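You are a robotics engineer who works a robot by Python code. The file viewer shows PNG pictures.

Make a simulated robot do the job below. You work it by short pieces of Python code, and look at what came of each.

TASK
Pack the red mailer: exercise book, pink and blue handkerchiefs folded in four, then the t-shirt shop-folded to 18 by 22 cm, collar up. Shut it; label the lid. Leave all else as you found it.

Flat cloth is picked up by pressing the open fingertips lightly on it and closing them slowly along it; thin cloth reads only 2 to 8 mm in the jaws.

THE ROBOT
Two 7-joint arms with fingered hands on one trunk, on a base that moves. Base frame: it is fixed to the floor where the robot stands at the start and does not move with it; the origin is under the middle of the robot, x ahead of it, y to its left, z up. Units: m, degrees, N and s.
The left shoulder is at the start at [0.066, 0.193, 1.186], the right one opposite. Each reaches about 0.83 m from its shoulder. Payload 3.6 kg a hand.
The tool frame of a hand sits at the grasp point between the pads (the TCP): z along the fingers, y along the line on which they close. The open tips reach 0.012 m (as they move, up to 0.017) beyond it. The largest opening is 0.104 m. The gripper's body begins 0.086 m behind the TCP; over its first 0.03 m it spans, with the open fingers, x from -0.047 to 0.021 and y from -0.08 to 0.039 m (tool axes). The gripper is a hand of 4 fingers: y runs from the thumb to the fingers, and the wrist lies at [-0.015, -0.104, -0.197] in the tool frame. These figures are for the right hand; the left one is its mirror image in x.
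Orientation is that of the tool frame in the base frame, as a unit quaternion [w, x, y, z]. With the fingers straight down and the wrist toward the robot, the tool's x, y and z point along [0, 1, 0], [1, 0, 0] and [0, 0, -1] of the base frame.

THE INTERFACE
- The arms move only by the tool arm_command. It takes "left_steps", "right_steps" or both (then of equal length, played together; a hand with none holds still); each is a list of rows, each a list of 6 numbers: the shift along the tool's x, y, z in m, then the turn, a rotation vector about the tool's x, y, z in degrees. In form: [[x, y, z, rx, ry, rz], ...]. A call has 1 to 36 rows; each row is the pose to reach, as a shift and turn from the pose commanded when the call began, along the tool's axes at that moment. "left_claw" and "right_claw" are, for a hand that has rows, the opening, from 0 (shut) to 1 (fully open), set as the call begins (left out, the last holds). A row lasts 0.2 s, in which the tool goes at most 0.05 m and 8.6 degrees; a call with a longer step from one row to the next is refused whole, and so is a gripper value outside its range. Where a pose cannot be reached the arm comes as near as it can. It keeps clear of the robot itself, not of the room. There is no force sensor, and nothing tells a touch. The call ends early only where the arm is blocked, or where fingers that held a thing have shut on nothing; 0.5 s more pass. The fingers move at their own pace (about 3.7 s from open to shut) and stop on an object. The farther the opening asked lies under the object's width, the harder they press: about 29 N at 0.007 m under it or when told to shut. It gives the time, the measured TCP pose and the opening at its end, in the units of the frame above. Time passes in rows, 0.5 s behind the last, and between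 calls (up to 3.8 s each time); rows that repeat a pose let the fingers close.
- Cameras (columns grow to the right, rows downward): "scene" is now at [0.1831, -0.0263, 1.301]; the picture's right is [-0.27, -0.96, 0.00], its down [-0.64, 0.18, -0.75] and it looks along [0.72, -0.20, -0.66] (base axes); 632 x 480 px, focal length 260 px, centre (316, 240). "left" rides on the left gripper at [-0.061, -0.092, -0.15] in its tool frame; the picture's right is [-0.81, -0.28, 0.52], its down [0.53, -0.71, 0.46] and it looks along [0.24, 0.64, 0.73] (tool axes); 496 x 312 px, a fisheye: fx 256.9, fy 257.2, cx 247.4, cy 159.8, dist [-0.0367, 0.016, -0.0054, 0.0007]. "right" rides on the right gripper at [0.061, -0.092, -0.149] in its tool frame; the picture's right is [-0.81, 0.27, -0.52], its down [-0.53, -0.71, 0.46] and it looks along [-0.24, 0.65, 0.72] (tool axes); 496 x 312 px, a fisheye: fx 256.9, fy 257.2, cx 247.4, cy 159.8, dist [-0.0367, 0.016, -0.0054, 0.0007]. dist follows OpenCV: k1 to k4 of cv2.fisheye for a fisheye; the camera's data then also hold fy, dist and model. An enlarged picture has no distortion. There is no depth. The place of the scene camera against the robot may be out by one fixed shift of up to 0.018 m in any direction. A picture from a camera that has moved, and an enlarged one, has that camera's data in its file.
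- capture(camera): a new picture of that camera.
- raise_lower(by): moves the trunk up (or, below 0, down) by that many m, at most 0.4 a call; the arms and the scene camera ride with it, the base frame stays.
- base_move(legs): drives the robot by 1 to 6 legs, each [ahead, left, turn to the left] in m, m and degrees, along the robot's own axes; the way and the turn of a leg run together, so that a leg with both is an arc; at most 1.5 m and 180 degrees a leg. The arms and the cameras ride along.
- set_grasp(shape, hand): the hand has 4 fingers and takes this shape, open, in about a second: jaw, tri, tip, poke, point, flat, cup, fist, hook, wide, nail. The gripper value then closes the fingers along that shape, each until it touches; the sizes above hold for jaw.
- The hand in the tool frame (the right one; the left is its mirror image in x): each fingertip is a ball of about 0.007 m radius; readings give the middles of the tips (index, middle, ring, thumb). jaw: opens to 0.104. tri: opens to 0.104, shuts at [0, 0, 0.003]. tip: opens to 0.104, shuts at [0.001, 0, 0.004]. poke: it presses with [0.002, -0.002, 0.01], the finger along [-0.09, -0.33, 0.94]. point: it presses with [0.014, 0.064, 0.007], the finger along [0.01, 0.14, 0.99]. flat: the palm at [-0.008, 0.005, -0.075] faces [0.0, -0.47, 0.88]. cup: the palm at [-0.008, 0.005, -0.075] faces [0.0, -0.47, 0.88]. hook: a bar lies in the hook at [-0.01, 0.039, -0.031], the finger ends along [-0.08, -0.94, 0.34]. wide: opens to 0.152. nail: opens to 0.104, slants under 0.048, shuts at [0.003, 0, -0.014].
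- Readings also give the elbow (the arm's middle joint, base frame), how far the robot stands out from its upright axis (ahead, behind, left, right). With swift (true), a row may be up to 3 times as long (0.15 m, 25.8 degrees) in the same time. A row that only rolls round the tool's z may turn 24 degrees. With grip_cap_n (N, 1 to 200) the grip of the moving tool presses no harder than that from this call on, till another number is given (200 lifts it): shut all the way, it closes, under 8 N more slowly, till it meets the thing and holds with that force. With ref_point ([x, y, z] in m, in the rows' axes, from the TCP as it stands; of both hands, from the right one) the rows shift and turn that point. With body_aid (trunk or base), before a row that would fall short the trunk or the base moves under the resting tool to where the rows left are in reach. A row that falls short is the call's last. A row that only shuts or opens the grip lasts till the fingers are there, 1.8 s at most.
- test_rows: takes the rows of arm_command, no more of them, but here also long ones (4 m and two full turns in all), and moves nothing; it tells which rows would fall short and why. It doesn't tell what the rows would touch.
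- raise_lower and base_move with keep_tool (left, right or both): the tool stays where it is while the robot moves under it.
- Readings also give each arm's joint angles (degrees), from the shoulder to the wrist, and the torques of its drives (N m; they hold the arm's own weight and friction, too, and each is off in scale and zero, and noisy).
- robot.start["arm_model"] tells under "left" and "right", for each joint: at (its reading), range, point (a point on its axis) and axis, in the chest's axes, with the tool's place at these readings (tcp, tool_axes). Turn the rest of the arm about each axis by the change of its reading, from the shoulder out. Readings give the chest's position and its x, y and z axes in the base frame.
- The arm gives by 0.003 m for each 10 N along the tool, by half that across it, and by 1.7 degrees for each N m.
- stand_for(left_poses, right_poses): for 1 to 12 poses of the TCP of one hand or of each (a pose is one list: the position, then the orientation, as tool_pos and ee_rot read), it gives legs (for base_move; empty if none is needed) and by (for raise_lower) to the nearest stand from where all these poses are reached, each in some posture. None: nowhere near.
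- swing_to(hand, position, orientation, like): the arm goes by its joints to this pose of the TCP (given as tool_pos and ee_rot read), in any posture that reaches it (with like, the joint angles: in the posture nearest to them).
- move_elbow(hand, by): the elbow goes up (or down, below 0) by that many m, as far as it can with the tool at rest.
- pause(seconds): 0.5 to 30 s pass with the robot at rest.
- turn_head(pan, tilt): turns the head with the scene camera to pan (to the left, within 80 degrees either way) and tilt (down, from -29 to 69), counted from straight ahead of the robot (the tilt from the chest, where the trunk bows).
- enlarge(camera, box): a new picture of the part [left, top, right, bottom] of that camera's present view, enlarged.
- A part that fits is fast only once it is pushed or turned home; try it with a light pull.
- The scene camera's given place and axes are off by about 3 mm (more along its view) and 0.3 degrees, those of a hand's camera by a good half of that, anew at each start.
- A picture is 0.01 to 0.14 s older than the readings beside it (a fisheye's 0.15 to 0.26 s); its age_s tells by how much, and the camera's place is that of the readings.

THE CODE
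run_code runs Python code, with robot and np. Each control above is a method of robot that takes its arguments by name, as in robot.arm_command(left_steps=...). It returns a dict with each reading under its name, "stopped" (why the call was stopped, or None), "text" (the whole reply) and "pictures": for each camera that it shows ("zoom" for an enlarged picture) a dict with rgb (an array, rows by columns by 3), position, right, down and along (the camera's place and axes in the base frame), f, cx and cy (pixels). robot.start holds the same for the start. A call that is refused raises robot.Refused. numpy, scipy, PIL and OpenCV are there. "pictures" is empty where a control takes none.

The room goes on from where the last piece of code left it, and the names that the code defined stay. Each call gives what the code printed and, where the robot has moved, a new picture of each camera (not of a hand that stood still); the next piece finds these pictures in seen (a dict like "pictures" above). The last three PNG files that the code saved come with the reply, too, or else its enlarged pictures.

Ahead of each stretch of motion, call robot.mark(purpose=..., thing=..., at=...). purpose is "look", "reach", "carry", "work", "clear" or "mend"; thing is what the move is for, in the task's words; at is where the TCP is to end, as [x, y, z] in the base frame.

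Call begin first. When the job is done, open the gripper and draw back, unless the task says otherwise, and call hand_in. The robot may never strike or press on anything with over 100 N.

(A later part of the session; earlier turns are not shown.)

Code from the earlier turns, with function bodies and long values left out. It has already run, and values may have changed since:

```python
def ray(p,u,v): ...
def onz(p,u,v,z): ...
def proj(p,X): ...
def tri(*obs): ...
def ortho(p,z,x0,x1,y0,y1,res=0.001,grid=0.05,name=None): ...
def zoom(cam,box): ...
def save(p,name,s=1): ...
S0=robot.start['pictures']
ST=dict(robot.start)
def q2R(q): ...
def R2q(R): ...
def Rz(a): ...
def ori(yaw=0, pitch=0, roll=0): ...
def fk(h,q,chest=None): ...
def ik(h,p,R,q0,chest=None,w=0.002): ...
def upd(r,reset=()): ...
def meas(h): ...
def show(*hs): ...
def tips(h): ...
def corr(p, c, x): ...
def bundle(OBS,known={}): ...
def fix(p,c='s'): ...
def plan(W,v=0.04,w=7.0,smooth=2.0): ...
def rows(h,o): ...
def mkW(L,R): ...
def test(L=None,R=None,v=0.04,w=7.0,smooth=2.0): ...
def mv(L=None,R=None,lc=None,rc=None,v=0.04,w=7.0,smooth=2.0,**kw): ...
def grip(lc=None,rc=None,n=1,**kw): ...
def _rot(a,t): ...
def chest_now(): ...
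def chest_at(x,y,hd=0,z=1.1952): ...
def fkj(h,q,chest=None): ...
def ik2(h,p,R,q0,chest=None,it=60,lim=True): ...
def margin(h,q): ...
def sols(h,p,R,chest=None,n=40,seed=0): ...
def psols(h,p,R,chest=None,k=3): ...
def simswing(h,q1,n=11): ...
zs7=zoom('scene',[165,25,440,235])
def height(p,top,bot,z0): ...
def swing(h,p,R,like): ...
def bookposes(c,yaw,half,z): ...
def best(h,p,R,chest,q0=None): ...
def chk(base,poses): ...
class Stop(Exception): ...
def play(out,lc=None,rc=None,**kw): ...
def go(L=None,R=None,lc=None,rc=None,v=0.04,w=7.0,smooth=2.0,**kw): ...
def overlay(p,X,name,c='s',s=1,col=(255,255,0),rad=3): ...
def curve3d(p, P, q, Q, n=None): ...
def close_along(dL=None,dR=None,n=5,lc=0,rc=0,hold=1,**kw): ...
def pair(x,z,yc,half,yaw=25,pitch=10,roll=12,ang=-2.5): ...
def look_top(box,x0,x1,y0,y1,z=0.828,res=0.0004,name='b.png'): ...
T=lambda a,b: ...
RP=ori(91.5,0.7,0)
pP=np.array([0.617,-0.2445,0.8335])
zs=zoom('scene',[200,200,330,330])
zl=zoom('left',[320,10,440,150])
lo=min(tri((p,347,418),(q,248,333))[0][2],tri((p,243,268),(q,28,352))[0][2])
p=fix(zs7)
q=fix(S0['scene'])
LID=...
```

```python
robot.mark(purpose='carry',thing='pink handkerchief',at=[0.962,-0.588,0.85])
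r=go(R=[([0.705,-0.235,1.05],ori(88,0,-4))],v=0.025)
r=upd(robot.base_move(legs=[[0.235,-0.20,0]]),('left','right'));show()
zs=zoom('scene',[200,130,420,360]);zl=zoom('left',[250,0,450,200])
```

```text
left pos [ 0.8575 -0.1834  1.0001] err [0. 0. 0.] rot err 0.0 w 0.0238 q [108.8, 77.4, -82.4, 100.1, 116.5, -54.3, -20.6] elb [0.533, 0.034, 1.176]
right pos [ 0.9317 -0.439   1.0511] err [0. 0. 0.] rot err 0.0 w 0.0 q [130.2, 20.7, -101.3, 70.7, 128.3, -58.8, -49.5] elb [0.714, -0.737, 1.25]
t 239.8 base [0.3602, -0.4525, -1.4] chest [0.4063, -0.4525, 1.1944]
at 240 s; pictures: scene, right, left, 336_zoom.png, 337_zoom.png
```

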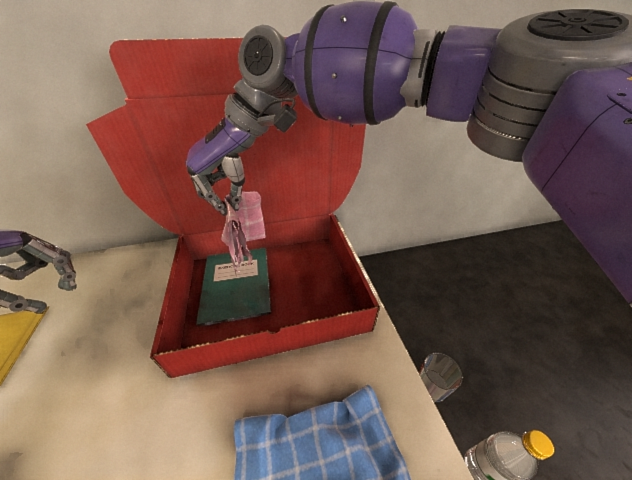

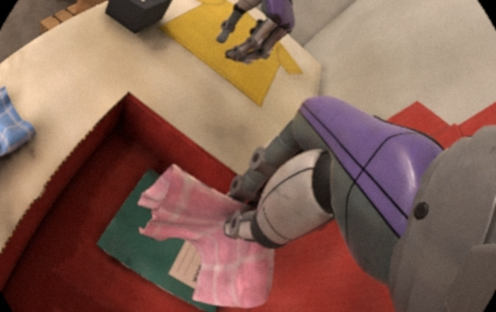

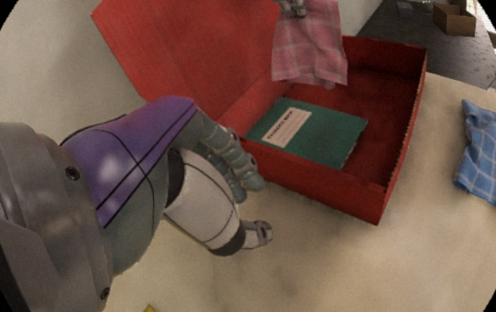

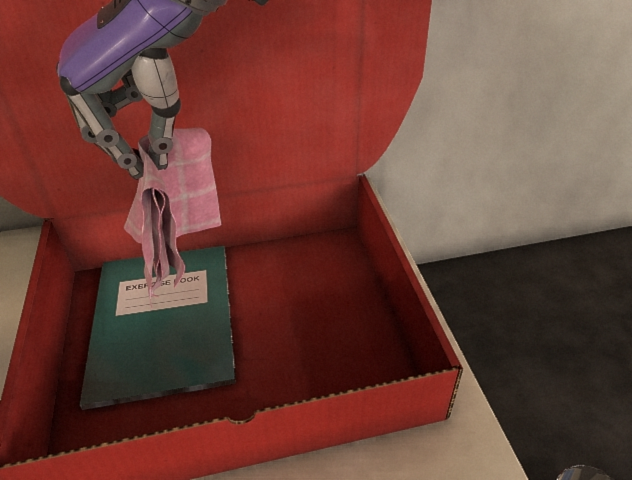

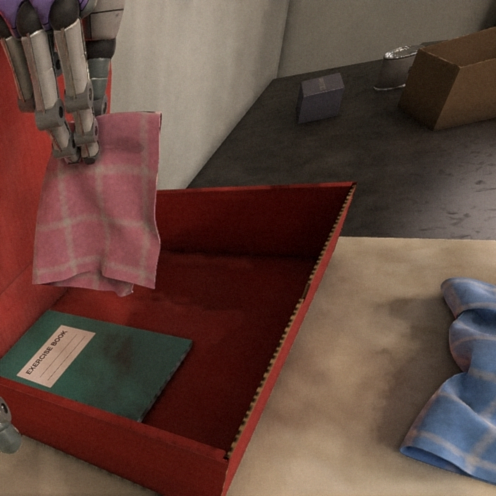

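```python
Rr=lambda p_:ori(87,p_,-4)
R=[([0.952,-0.385,0.965],Rr(0)),([0.956,-0.385,0.925],Rr(0)),([0.959,-0.48,0.912],Rr(3)),([0.961,-0.54,0.885],Rr(6)),([0.962,-0.586,0.853],Rr(9))]
r=go(R=R,v=[0.03,0.02,0.02,0.018,0.014],smooth=1.5);show('right')
zs=zoom('scene',[220,200,390,340]);zl=zoom('left',[270,30,420,180]);zr=zoom('right',[100,100,330,312])
```

```text
right pos [ 0.9626 -0.586   0.8522] err [ 0.0006  0.     -0.0008] rot err 0.2 w 0.0 q [102.5, 31.6, -93.8, 53.3, 134.9, -58.5, -87.8] elb [0.69, -0.792, 1.114]
t 246.5 base [0.3607, -0.4529, -1.4] chest [0.408, -0.4538, 1.1939]
at 247 s; pictures: scene, right, 341_zoom.png, 342_zoom.png, 343_zoom.png
```

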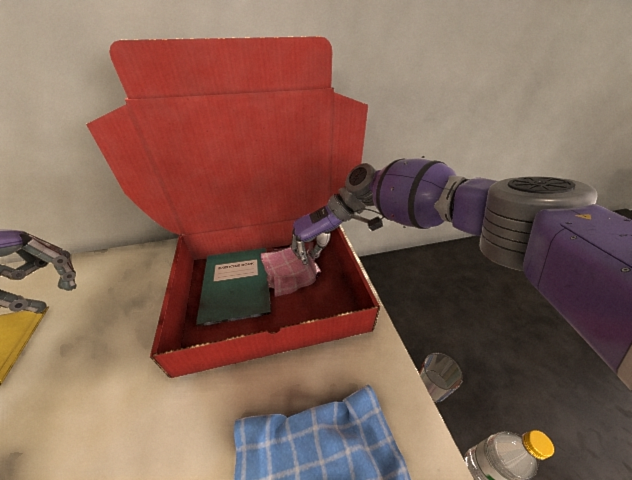

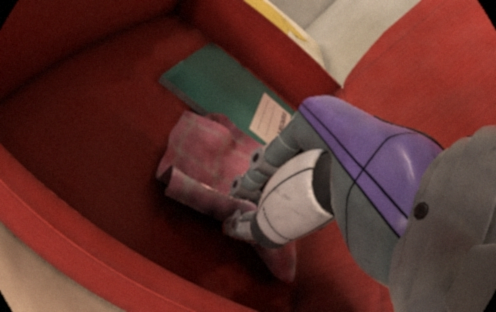

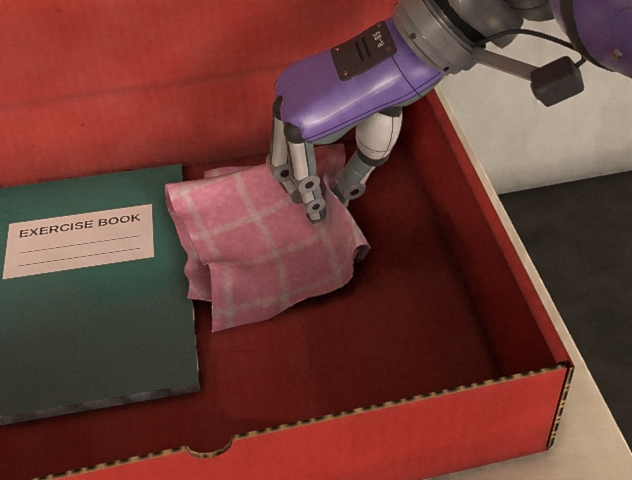

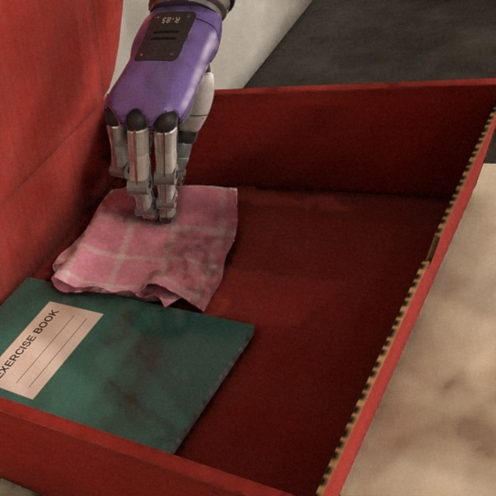

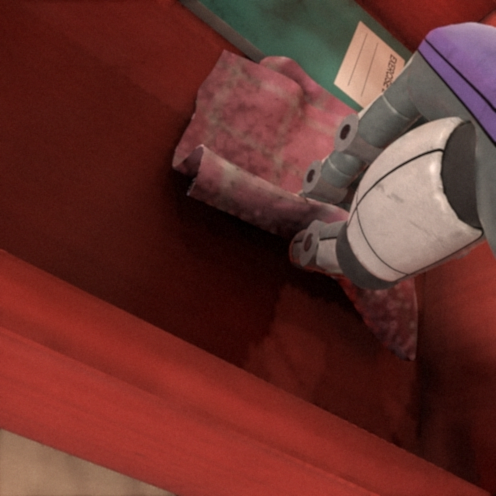

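```python
robot.mark(purpose='clear',thing='pink handkerchief',at=[0.88,-0.56,0.97])
r=close_along(dR=[0,-0.004,0.0],n=10,rc=0.58,hold=0)
r=go(R=[([0.962,-0.596,0.885],Rr(3)),([0.955,-0.585,0.955],Rr(0)),([0.86,-0.57,0.975],ori(87,0,0))],v=[0.015,0.03,0.04]);show('right')
zs=zoom('scene',[220,200,390,340]);zl=zoom('left',[270,30,420,180])
```

```text
right pos [ 0.8607 -0.5704  0.9744] err [ 0.0007 -0.0004 -0.0006] rot err 0.1 w 0.0605 q [124.5, 46.5, -103.8, 94.5, 123.5, -55.7, -52.1] elb [0.65, -0.859, 1.211]
t 251.9 base [0.3607, -0.4529, -1.4] chest [0.4078, -0.4538, 1.1951]
at 252 s; pictures: scene, right, 348_zoom.png, 349_zoom.png
```

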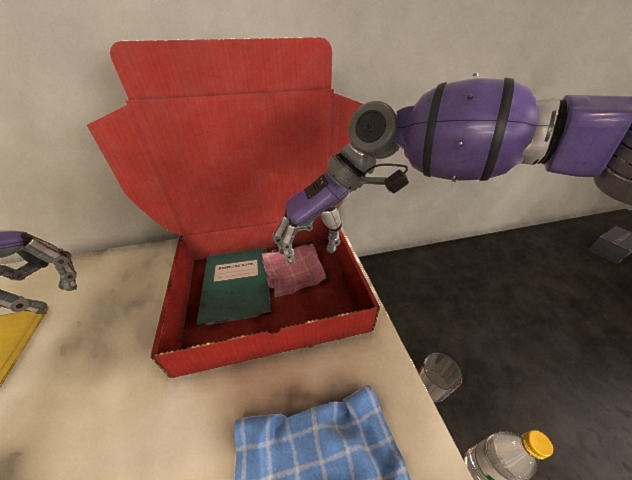

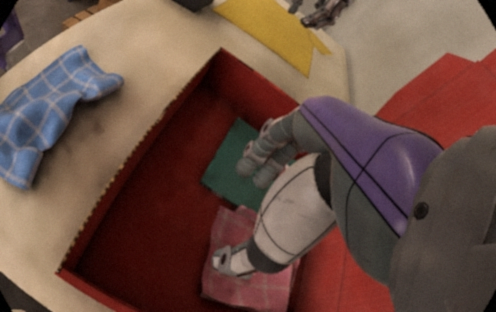

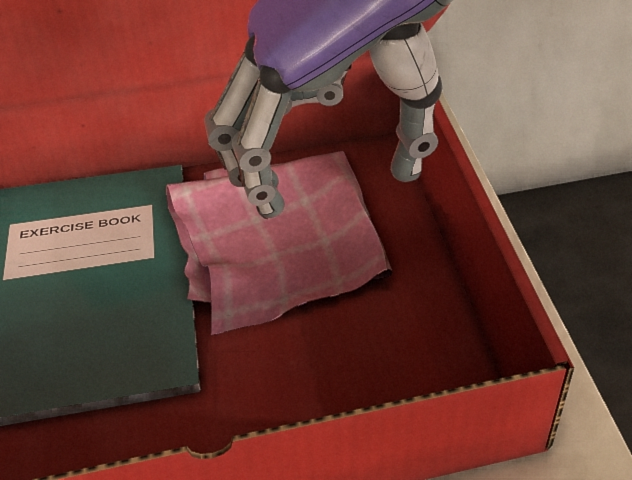

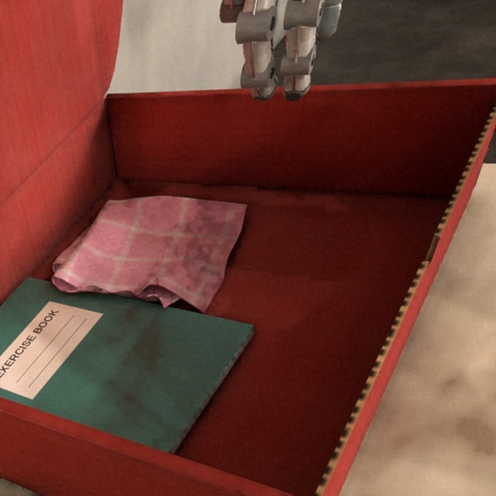

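```python
p=fix(zs);q=fix(zl,'l')
print(tri((p,212,334),(q,204,313)),tri((p,391,270),(q,248,205)),tri((p,344,151),(q,108,201)),tri((p,166,185),(q,52,266)))
for bx in(0.24,0.27,0.30):
    print(bx);chk((bx,-0.44,-1.4),[('right',[0.605,-0.5,0.83],ori(85)),('right',[0.62,-0.5,1.04],ori(85)),('right',[0.85,-0.385,0.96],ori(87)),('right',[0.85,-0.385,1.04],ori(87)),('right',[0.845,-0.585,0.85],ori(87,8))])
```

```text
(array([ 0.8941, -0.494 ,  0.8257]), [0.0009, 0.0009]) (array([ 0.9014, -0.6189,  0.8385]), [0.0012, 0.0012]) (array([ 1.0314, -0.6242,  0.8339]), [0.0015, 0.0015]) (array([ 1.0119, -0.4849,  0.8589]), [0.0047, 0.0047])
0.24
   right [ 0.6  -0.5   0.83] ('m23', array([ 59.,  44., -53., 121.,  69., -67., -28.]))
   right [ 0.62 -0.5   1.04] ('m18', array([ 93.,  45., -51., 126.,  95., -80., -11.]))
   right [ 0.85 -0.38  0.96] ('m29', array([108.,   6., -75.,  47., 103., -70., -53.]))
   right [ 0.85 -0.38  1.04] ('m28', array([115.,   5., -72.,  46., 104., -77., -50.]))
   right [ 0.84 -0.58  0.85] ('m44', array([ 96.,  28., -77.,  46., 120., -70., -84.]))
0.27
   right [ 0.6  -0.5   0.83] ('m17', array([ 55.,  46., -53., 127.,  66., -67., -25.]))
   right [ 0.62 -0.5   1.04] ('m12', array([ 92.,  47., -50., 132.,  95., -80.,  -6.]))
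   right [ 0.85 -0.38  0.96] ('m35', array([107.,  12., -77.,  62., 101., -67., -44.]))
   right [ 0.85 -0.38  1.04] ('m34', array([114.,  11., -73.,  61., 103., -74., -41.]))
   right [ 0.84 -0.58  0.85] ('m46', array([ 88.,  34., -66.,  61., 110., -69., -76.]))
0.3
   right [ 0.6  -0.5   0.83] ('m11', array([ 51.,  48., -53., 133.,  62., -67., -22.]))
   right [ 0.62 -0.5   1.04] ('m5', array([ 91.,  48., -49., 139.,  95., -79.,  -1.]))
   right [ 0.85 -0.38  0.96] ('m40', array([106.,  17., -78.,  73.,  99., -65., -37.]))
   right [ 0.85 -0.38  1.04] ('m39', array([113.,  16., -73.,  73., 102., -72., -34.]))
   right [ 0.84 -0.58  0.85] ('m49', array([ 86.,  40., -67.,  72., 110., -66., -71.]))
at 252 s; pictures: none, as the robot has not moved
```

```python
robot.mark(purpose='reach',thing='blue handkerchief',at=[0.605,-0.507,0.831])
r=upd(robot.base_move(legs=[[-0.105,0,0]]),('left','right'));show()
zs=look_top([205,330,400,460],0.49,0.74,-0.68,-0.33)
```

```text
left pos [ 0.7547 -0.1815  1.    ] err [0. 0. 0.] rot err 0.0 w 0.0238 q [108.7, 77.3, -82.5, 100.0, 116.5, -54.2, -20.7] elb [0.43, 0.037, 1.177]
right pos [ 0.7571 -0.5671  0.9747] err [0. 0. 0.] rot err 0.0 w 0.0605 q [124.4, 46.4, -103.7, 94.4, 123.6, -55.7, -52.2] elb [0.547, -0.856, 1.211]
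t 253.4 base [0.2582, -0.4516, -1.1] chest [0.3037, -0.4513, 1.1952]
at 253 s; pictures: scene, right, left, b.png
```

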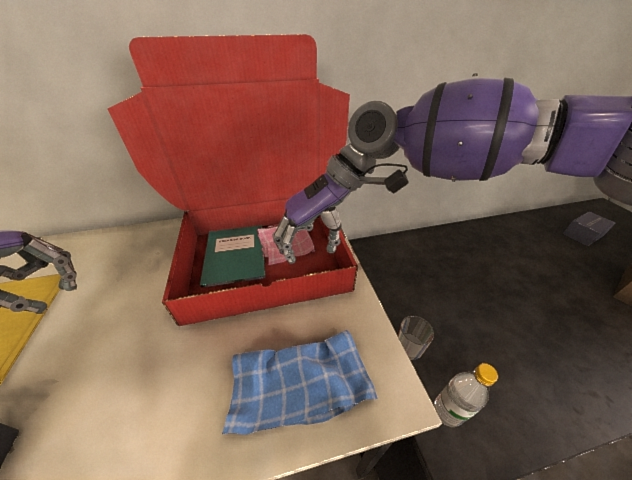

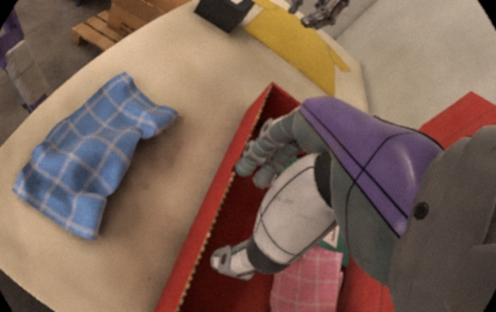

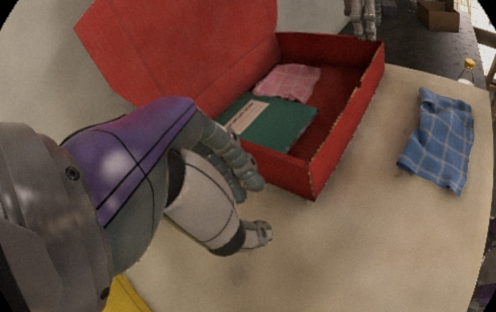

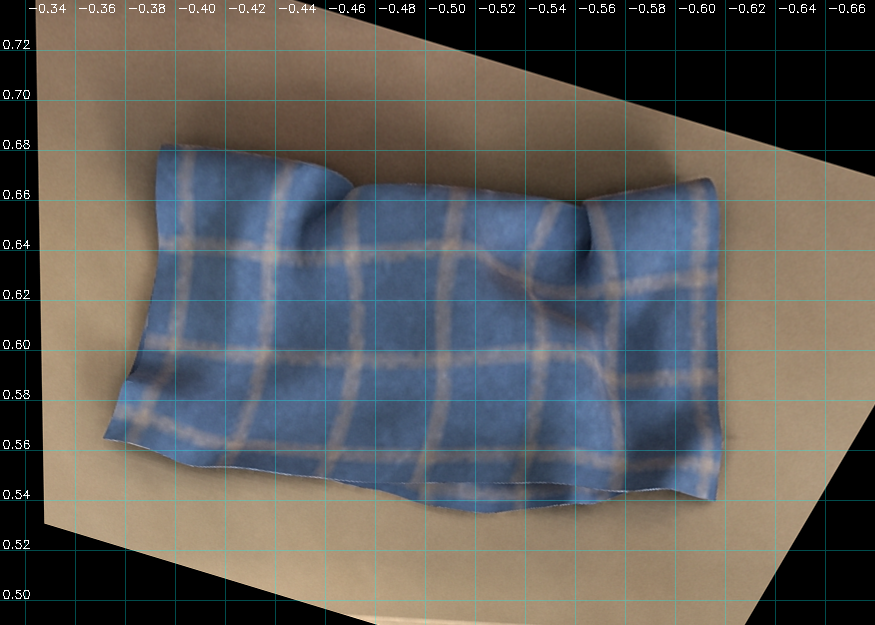

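```python
RL_=ori(-80,-10,-5);RR_=ori(85,-10,0)
fl=lambda f:np.array(f)-RL_@[0,0.0195,0.004];fr=lambda f:np.array(f)-RR_@[0,0.037,0.004]
robot.mark(purpose='work',thing='blue handkerchief',at=[float(a) for a in fr([0.645,-0.613,0.8275])])
L=[([0.69,-0.33,0.95],ori(-68,-5,-8)),(fl([0.657,-0.408,0.865]),RL_),(fl([0.657,-0.408,0.8283]),RL_)]
R=[([0.68,-0.615,0.945],RR_),(fr([0.645,-0.598,0.865]),RR_),(fr([0.645,-0.598,0.8275]),RR_)]
r=go(L=L,R=R,v=[0.04,0.035,0.015],smooth=1.5);show();print(tips('left')[:2],tips('right')[:2])
r=go(L=[(fl([0.658,-0.393,0.8283]),RL_)],R=[(fr([0.643,-0.614,0.8275]),RR_)],v=0.006,smooth=1);show()
r=go(L=[(fl([0.658,-0.393,0.86]),RL_),([0.68,-0.26,0.96],ori(-60,0,-10))],R=[(fr([0.643,-0.614,0.86]),RR_),([0.625,-0.59,0.90],ori(84,0,0))],v=[0.02,0.04],smooth=1.5)
zs=look_top([205,330,400,460],0.49,0.74,-0.68,-0.33)
```

```text
left pos [ 0.6541 -0.39    0.836 ] err [-0.     -0.0003  0.0004] rot err 0.3 w 0.0238 q [100.9, 46.1, -97.4, 113.5, 82.1, -51.3, -11.0] elb [0.558, -0.06, 1.117]
right pos [ 0.6421 -0.6328  0.8391] err [0.0002 0.0008 0.0012] rot err 0.2 w 0.0598 q [119.6, 60.0, -120.3, 116.8, 96.4, -41.7, -38.7] elb [0.49, -0.906, 1.18]
t 256.3 base [0.2578, -0.4516, -1.1] chest [0.3037, -0.4513, 1.1943]
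[[ 0.648  -0.41    0.8292]
 [ 0.6653 -0.4048  0.8296]] [[ 0.636  -0.5975  0.8281]
 [ 0.6536 -0.5989  0.8291]]
left pos [ 0.6552 -0.3759  0.8366] err [ 0.0001 -0.0012  0.001 ] rot err 0.6 w 0.0246 q [100.7, 48.5, -97.1, 114.0, 83.2, -51.2, -13.6] elb [0.55, -0.05, 1.119]
right pos [ 0.64   -0.6482  0.8392] err [0.0001 0.0014 0.0013] rot err 0.4 w 0.0612 q [119.4, 62.9, -119.9, 116.7, 97.9, -42.5, -42.4] elb [0.477, -0.914, 1.178]
t 257.6 base [0.2578, -0.4516, -1.1] chest [0.3038, -0.4513, 1.1942]
at 260 s; pictures: scene, right, left, b.png
```

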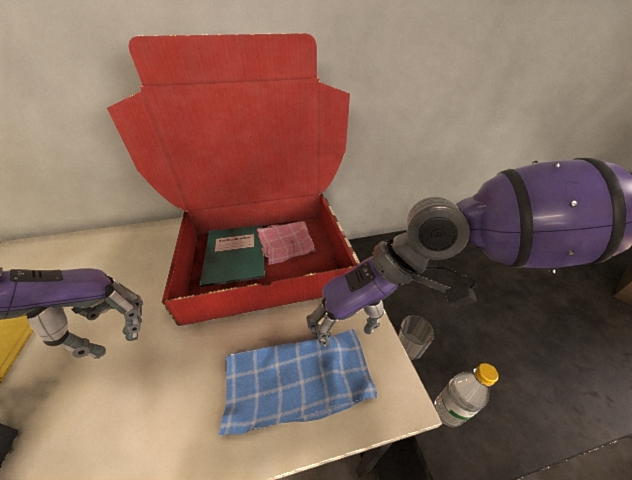

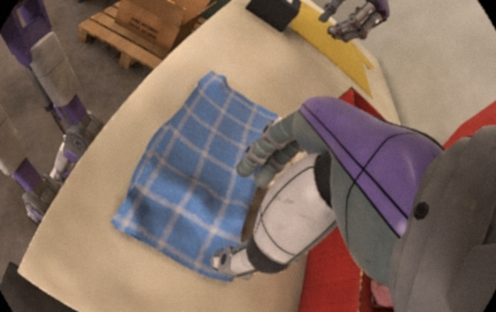

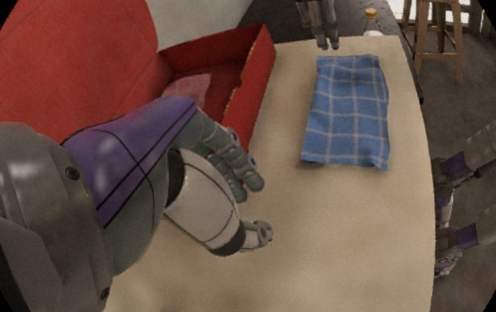

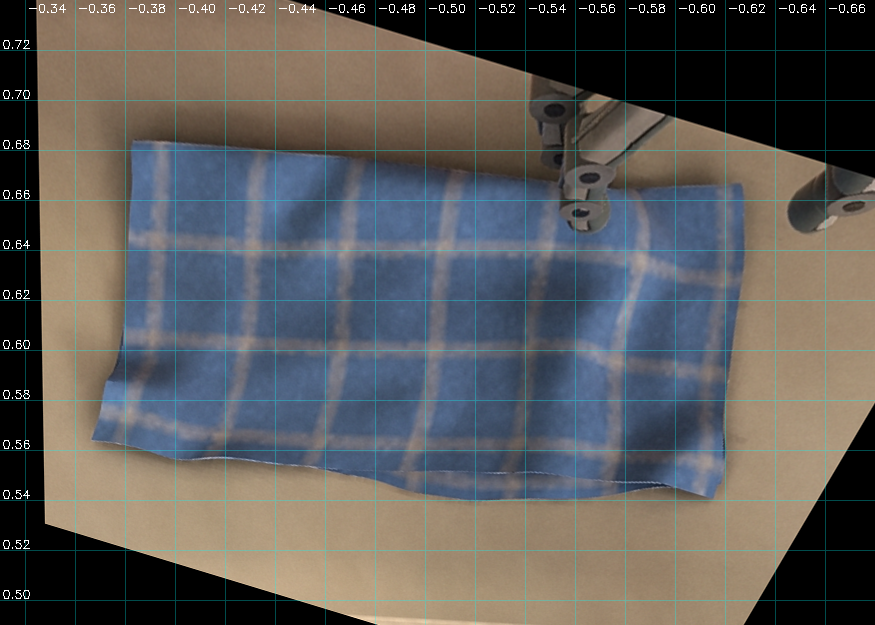

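```python
RP=ori(84.5,0.7,0);pP=np.array([0.616,-0.5055,0.8312])
robot.mark(purpose='reach',thing='blue handkerchief',at=[float(a) for a in pP])
r=go(R=[(pP+[0,-0.004,0.035],RP),(pP,RP)],v=[0.03,0.012],smooth=1.5);show('right');print(tips('right'))
robot.mark(purpose='work',thing='blue handkerchief',at=[float(a) for a in pP])
r=grip(rc=0,n=2);show('right');print(ST['right_fingertips'])
zs=zoom('scene',[215,310,395,450]);zl=zoom('left',[290,30,410,180])
```

```text
right pos [ 0.6169 -0.5054  0.8326] err [0.0009 0.0001 0.0014] rot err 0.1 w 0.0615 q [113.1, 46.9, -118.6, 121.7, 77.8, -28.0, -11.4] elb [0.543, -0.86, 1.158]
t 262.1 base [0.2578, -0.4516, -1.1] chest [0.3035, -0.4512, 1.195]
[[ 0.6123 -0.4689  0.8287]
 [ 0.6288 -0.4681  0.8294]
 [ 0.6408 -0.5152  0.888 ]
 [ 0.6131 -0.5439  0.8282]]
right pos [ 0.6172 -0.5054  0.8333] err [0.0012 0.0001 0.0021] rot err 0.2 w 0.0 q [113.2, 47.0, -118.6, 121.8, 77.7, -28.0, -11.4] elb [0.543, -0.86, 1.158]
t 265.6 base [0.2578, -0.4516, -1.1] chest [0.3036, -0.4513, 1.1949]
[[0.008, -0.0011, 0.0024], [-0.0105, 0.0008, 0.0036], [-0.0257, -0.0058, -0.0637], [-0.0006, -0.0149, 0.0045]]
at 266 s; pictures: scene, right, 365_zoom.png, 366_zoom.png
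```

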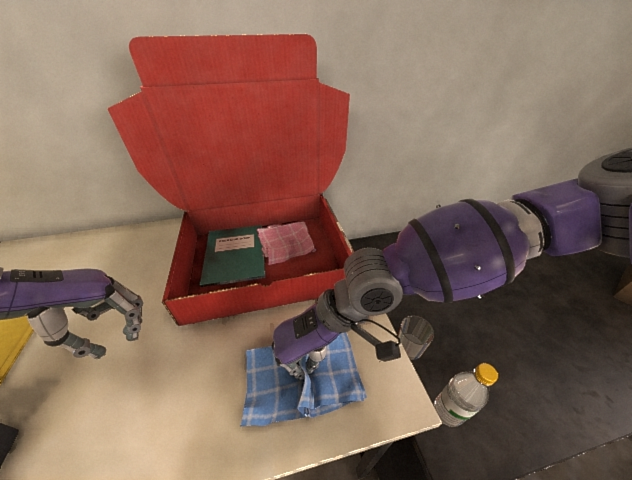

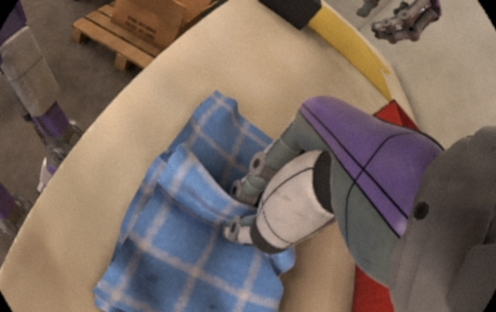

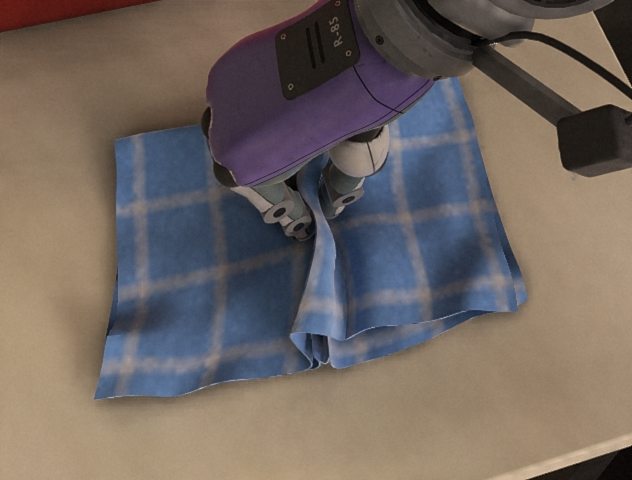

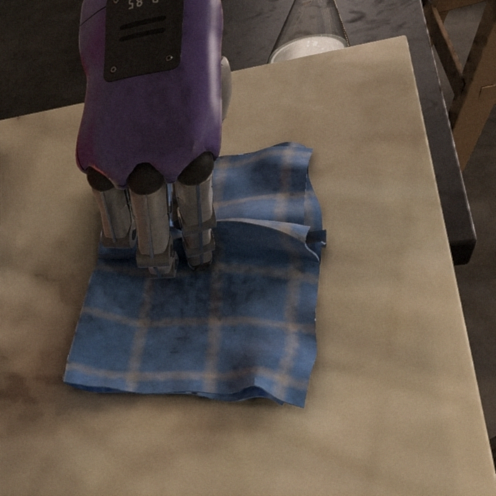

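```python
robot.mark(purpose='carry',thing='blue handkerchief',at=[0.857,-0.582,0.853])
Rr=lambda p_:ori(87,p_,0)
r=go(R=[(pP+[0,0,0.06],RP),(pP+[0.005,0.002,0.14],RP),([0.69,-0.47,1.045],Rr(0)),([0.85,-0.39,1.04],Rr(0)),([0.858,-0.38,0.965],Rr(0))],v=[0.015,0.025,0.035,0.035,0.025]);show('right');print(ST['right_fingertips'])
zs=zoom('scene',[170,170,330,310]);zl=zoom('left',[190,0,330,130])
```

```text
right pos [ 0.8591 -0.3811  0.9644] err [ 0.0011 -0.0011 -0.0006] rot err 0.3 w 0.0 q [116.4, 5.0, -95.8, 46.7, 123.5, -61.8, -55.1] elb [0.631, -0.65, 1.182]
t 270.3 base [0.2578, -0.4516, -1.1] chest [0.304, -0.4513, 1.1952]
[[0.008, -0.0011, 0.0024], [-0.0105, 0.0008, 0.0036], [-0.025, -0.0037, -0.0662], [0.0002, -0.0141, 0.0044]]
at 271 s; pictures: scene, right, 370_zoom.png, 371_zoom.png
```

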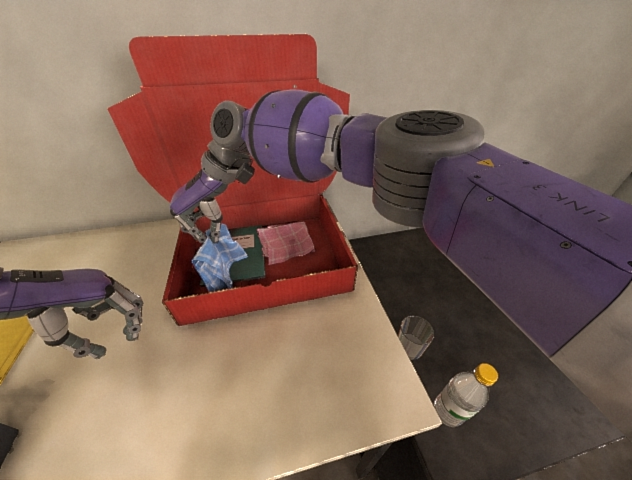

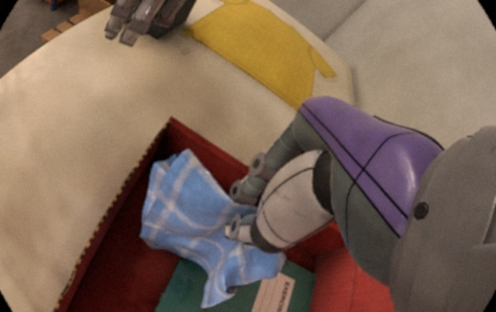

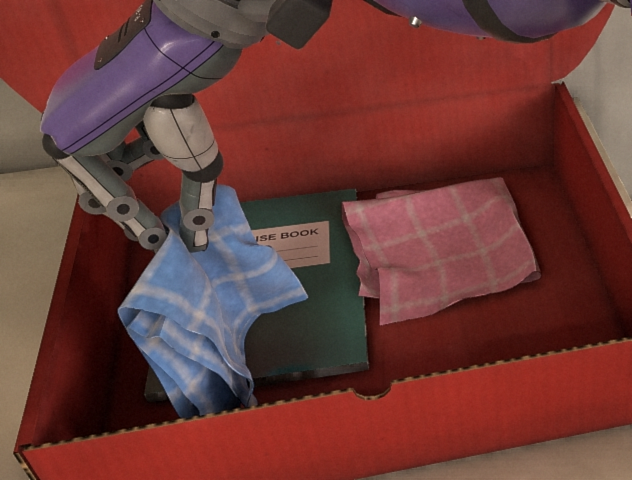

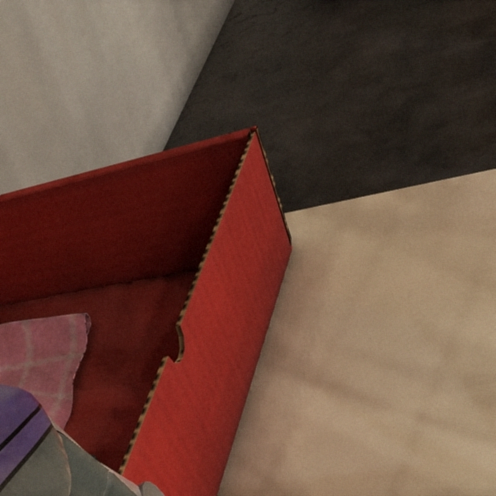

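```python
zr=zoom('right',[125,135,305,312]);zs=zoom('scene',[180,210,260,300]);zl=zoom('left',[60,0,220,110])
save(zs,'a.png',1.3);save(zr,'b.png',1.5)
```

```text
at 272 s; pictures: a.png, b.png
```

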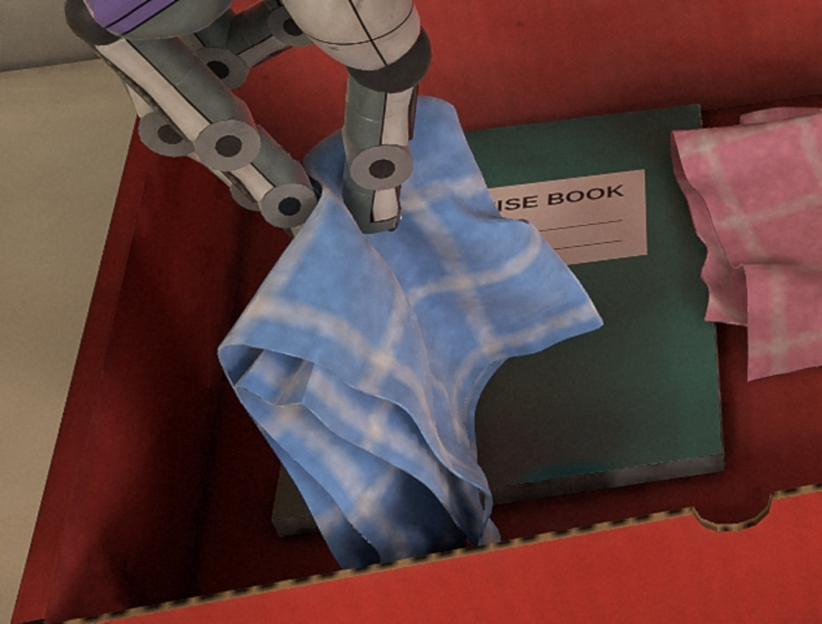

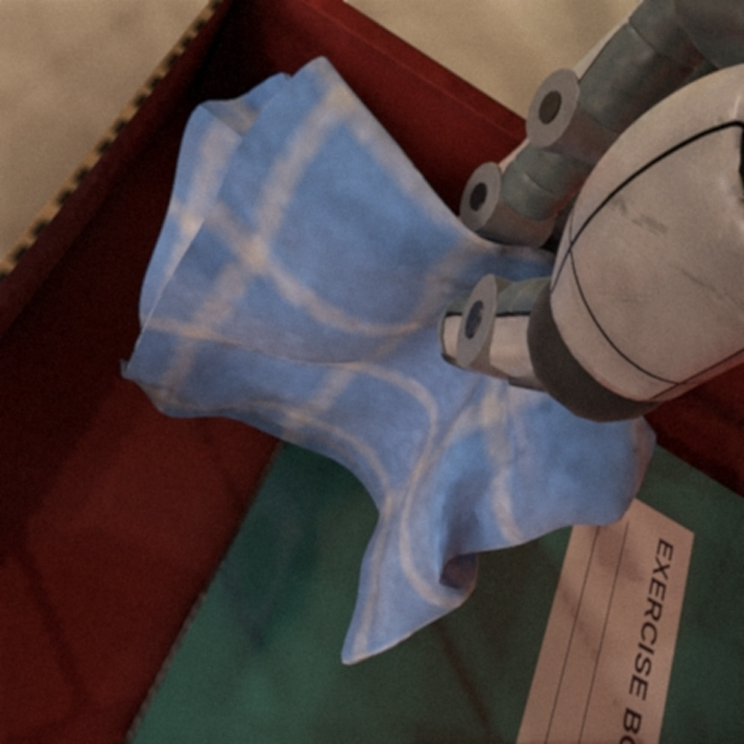

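```python
p=fix(zs);q=fix(zr,'r');T=lambda a,b:tri((p,a[0]/1.3,a[1]/1.3),(q,b[0]/1.5,b[1]/1.5))
print('flare',T((603,323),(343,663)),'crest near',T((220,350),(322,58)),'crest far',T((440,100),(652,435)),'near bottom R',T((490,500),(135,378)),'kink',T((520,222),(455,600)),'mid hem',T((505,358),(380,510)))
```

```text
flare (array([ 0.8853, -0.4498,  0.8742]), [0.0005, 0.0005]) crest near (array([ 0.8057, -0.3591,  0.9658]), [0.0005, 0.0005]) crest far (array([ 0.8873, -0.4145,  0.9789]), [0.0059, 0.0059]) near bottom R (array([ 0.808 , -0.4106,  0.8848]), [0.0003, 0.0003]) kink (array([ 0.8882, -0.4341,  0.9212]), [0.0025, 0.0025]) mid hem (array([ 0.8843, -0.4151,  0.8687]), [0.0009, 0.0009])
at 272 s; pictures: none, as the robot has not moved
```

```python
robot.mark(purpose='carry',thing='blue handkerchief',at=[0.853,-0.478,0.856])
R=[([0.855,-0.575,0.975],Rr(0)),([0.853,-0.582,0.925],Rr(-3)),([0.853,-0.535,0.905],Rr(-8)),([0.853,-0.50,0.877],Rr(-14)),([0.853,-0.478,0.856],Rr(-18))]
r=go(R=R,v=[0.035,0.02,0.016,0.016,0.012],smooth=1.5);show('right')
zs=zoom('scene',[215,205,365,315]);zl=zoom('left',[150,0,310,130]);zr=zoom('right',[100,100,330,312])
```

```text
right pos [ 0.8542 -0.4789  0.8555] err [ 0.0012 -0.0009 -0.0005] rot err 0.3 w 0.0 q [111.3, 7.6, -106.0, 46.5, 114.2, -62.5, -55.6] elb [0.628, -0.665, 1.15]
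t 276.4 base [0.2578, -0.4516, -1.1] chest [0.3039, -0.4513, 1.1956]
at 277 s; pictures: scene, right, 378_zoom.png, 379_zoom.png, 380_zoom.png
```

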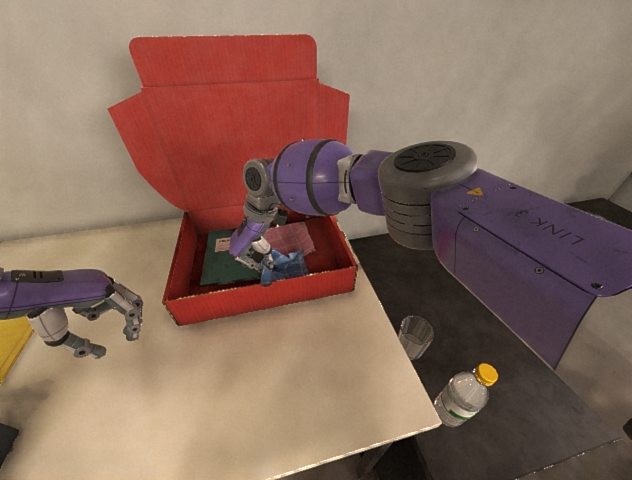

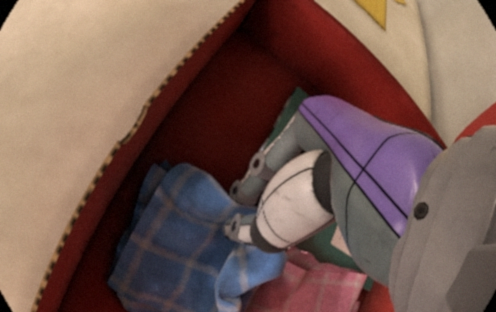

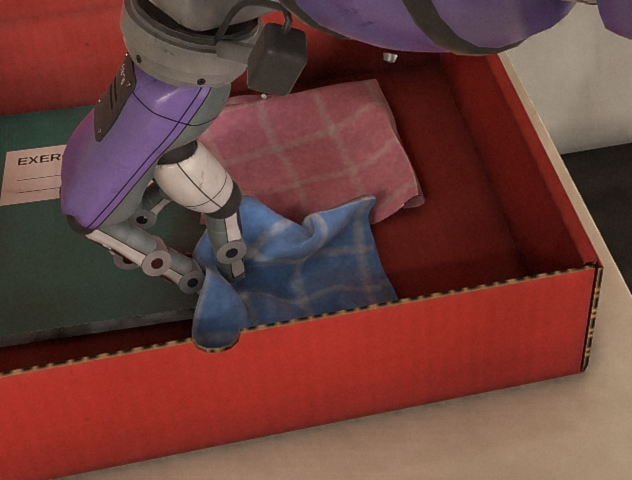

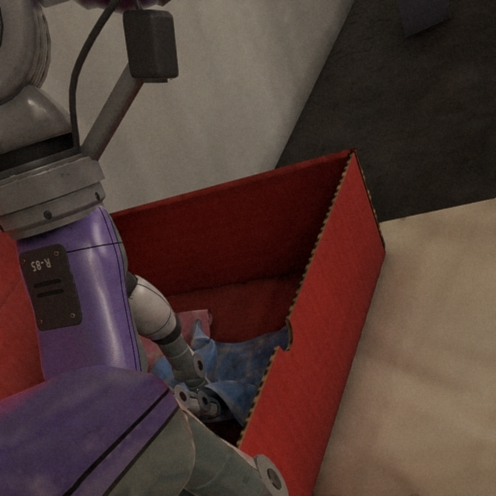

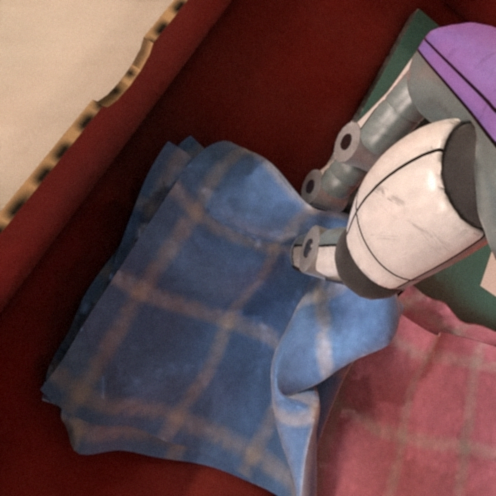

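```python
robot.mark(purpose='clear',thing='blue handkerchief',at=[0.80,-0.50,0.97])
r=close_along(dR=[0,0.012,0.001],n=5,rc=0.3,hold=0)
r=go(R=[([0.855,-0.43,0.857],Rr(-12)),([0.855,-0.42,0.885],Rr(-6)),([0.84,-0.44,0.96],Rr(0)),([0.76,-0.52,0.975],ori(70,0,0))],v=[0.014,0.02,0.035,0.04],smooth=1.5);show('right')
zs=zoom('scene',[215,205,365,315]);zl=zoom('left',[150,0,310,130]);zr=zoom('right',[180,150,400,312])
```

```text
right pos [ 0.7613 -0.5208  0.9747] err [ 0.0013 -0.0008 -0.0003] rot err 0.2 w 0.0296 q [127.7, 43.2, -107.3, 102.3, 108.1, -43.3, -20.1] elb [0.557, -0.843, 1.224]
t 280.6 base [0.2578, -0.4515, -1.1] chest [0.3043, -0.4511, 1.1945]
at 281 s; pictures: scene, right, 385_zoom.png, 386_zoom.png, 387_zoom.png
```

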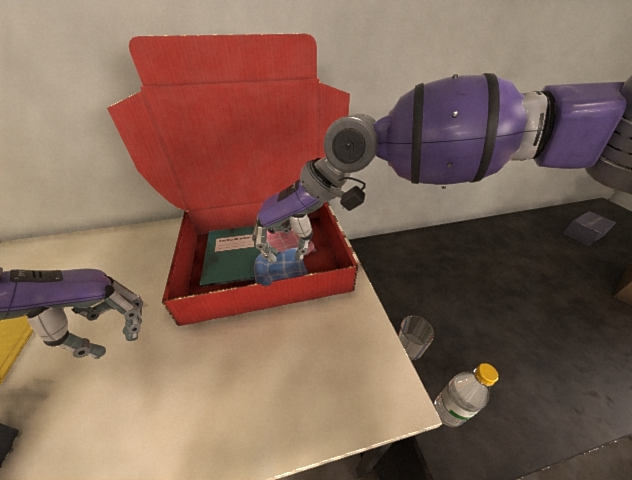

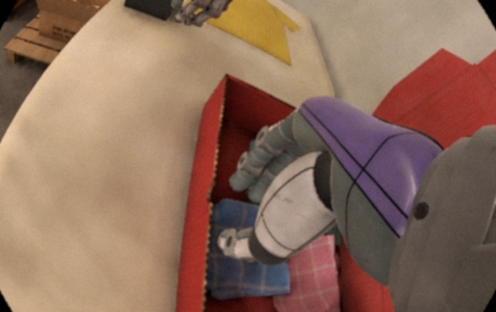

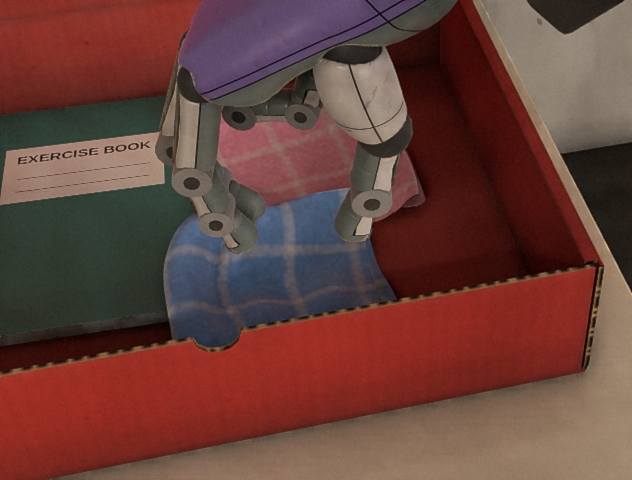

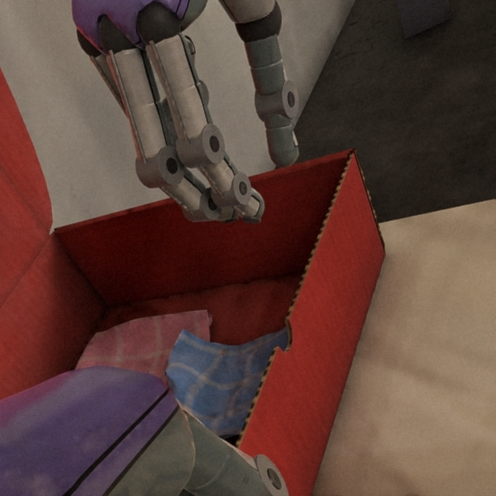

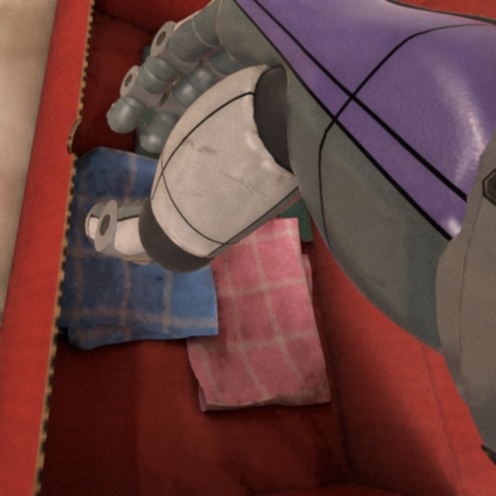

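```python
zr=zoom('right',[150,0,330,90])
robot.mark(purpose='look',thing='t-shirt')
r=upd(robot.turn_head(pan=40,tilt=38));print(r['text'][-200:])
```

```text
]
stands out: [0.56, 0.26, 0.55, 0.46]
chest position: [0.3041, -0.4513, 1.1946]
chest axes: [[0.8933, -0.0202, -0.4491], [0.0227, 0.9997, 0.0], [0.4489, -0.0102, 0.8935]]
head pan, tilt: [40.0, 38.1]
at 282 s; pictures: scene, 389_zoom.png
```

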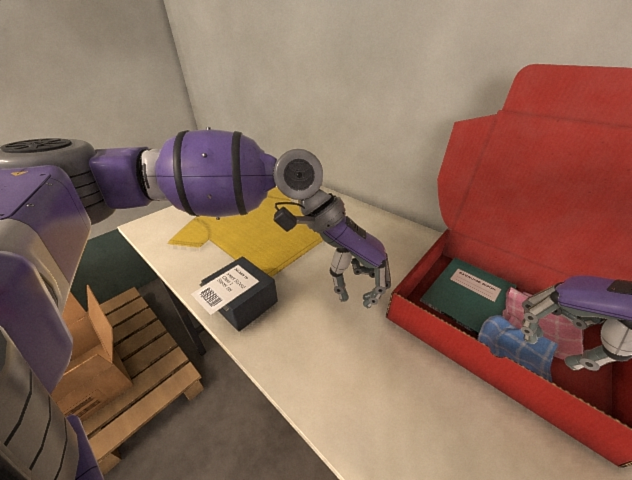

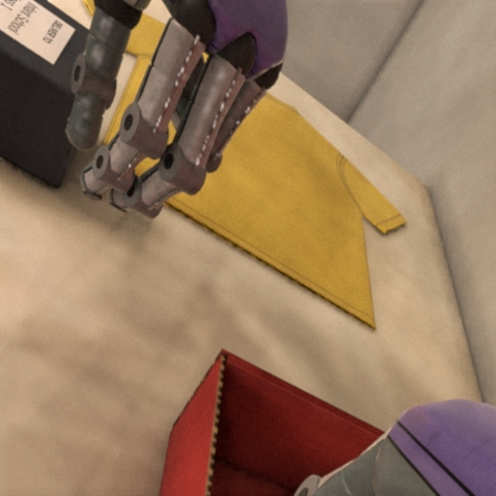

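```python
robot.mark(purpose='reach',thing='t-shirt',at=[0.735,0.50,0.98])
r=go(L=[([0.665,-0.105,0.985],ori(-25,0,-10))],R=[([0.675,-0.73,0.985],ori(25,0,10))],lc=0.45,rc=0.45,v=0.045)
r=upd(robot.base_move(legs=[[0.062,0.595,0]]),('left','right'))
r=upd(robot.turn_head(pan=4,tilt=50));show()
zs=zoom('scene',[130,130,490,400]);save(zs,'a.png',1.5)
ortho(fix(zs),0.826,0.55,1.2,-0.1,0.56,res=0.0007,grid=0.05,name='b.png');
```

```text
STOPPED: stopped in leg 1: the robot was blocked (the scanner: something stands in the base's way); the commanded pose is now the measured one
left pos [0.7365 0.4497 0.9847] err [0. 0. 0.] rot err 0.0 w 0.0464 q [109.3, 99.6, -85.5, 118.1, 104.1, -51.1, -7.2] elb [0.382, 0.609, 1.191]
right pos [ 0.7459 -0.1757  0.9846] err [0. 0. 0.] rot err 0.0 w 0.0452 q [135.6, 88.6, -111.3, 124.0, 92.4, -49.7, 11.0] elb [0.417, -0.401, 1.187]
t 295.5 base [0.3282, 0.104, -1.3] chest [0.3747, 0.1041, 1.1951]
at 295 s; pictures: scene, right, left, a.png, b.png
```

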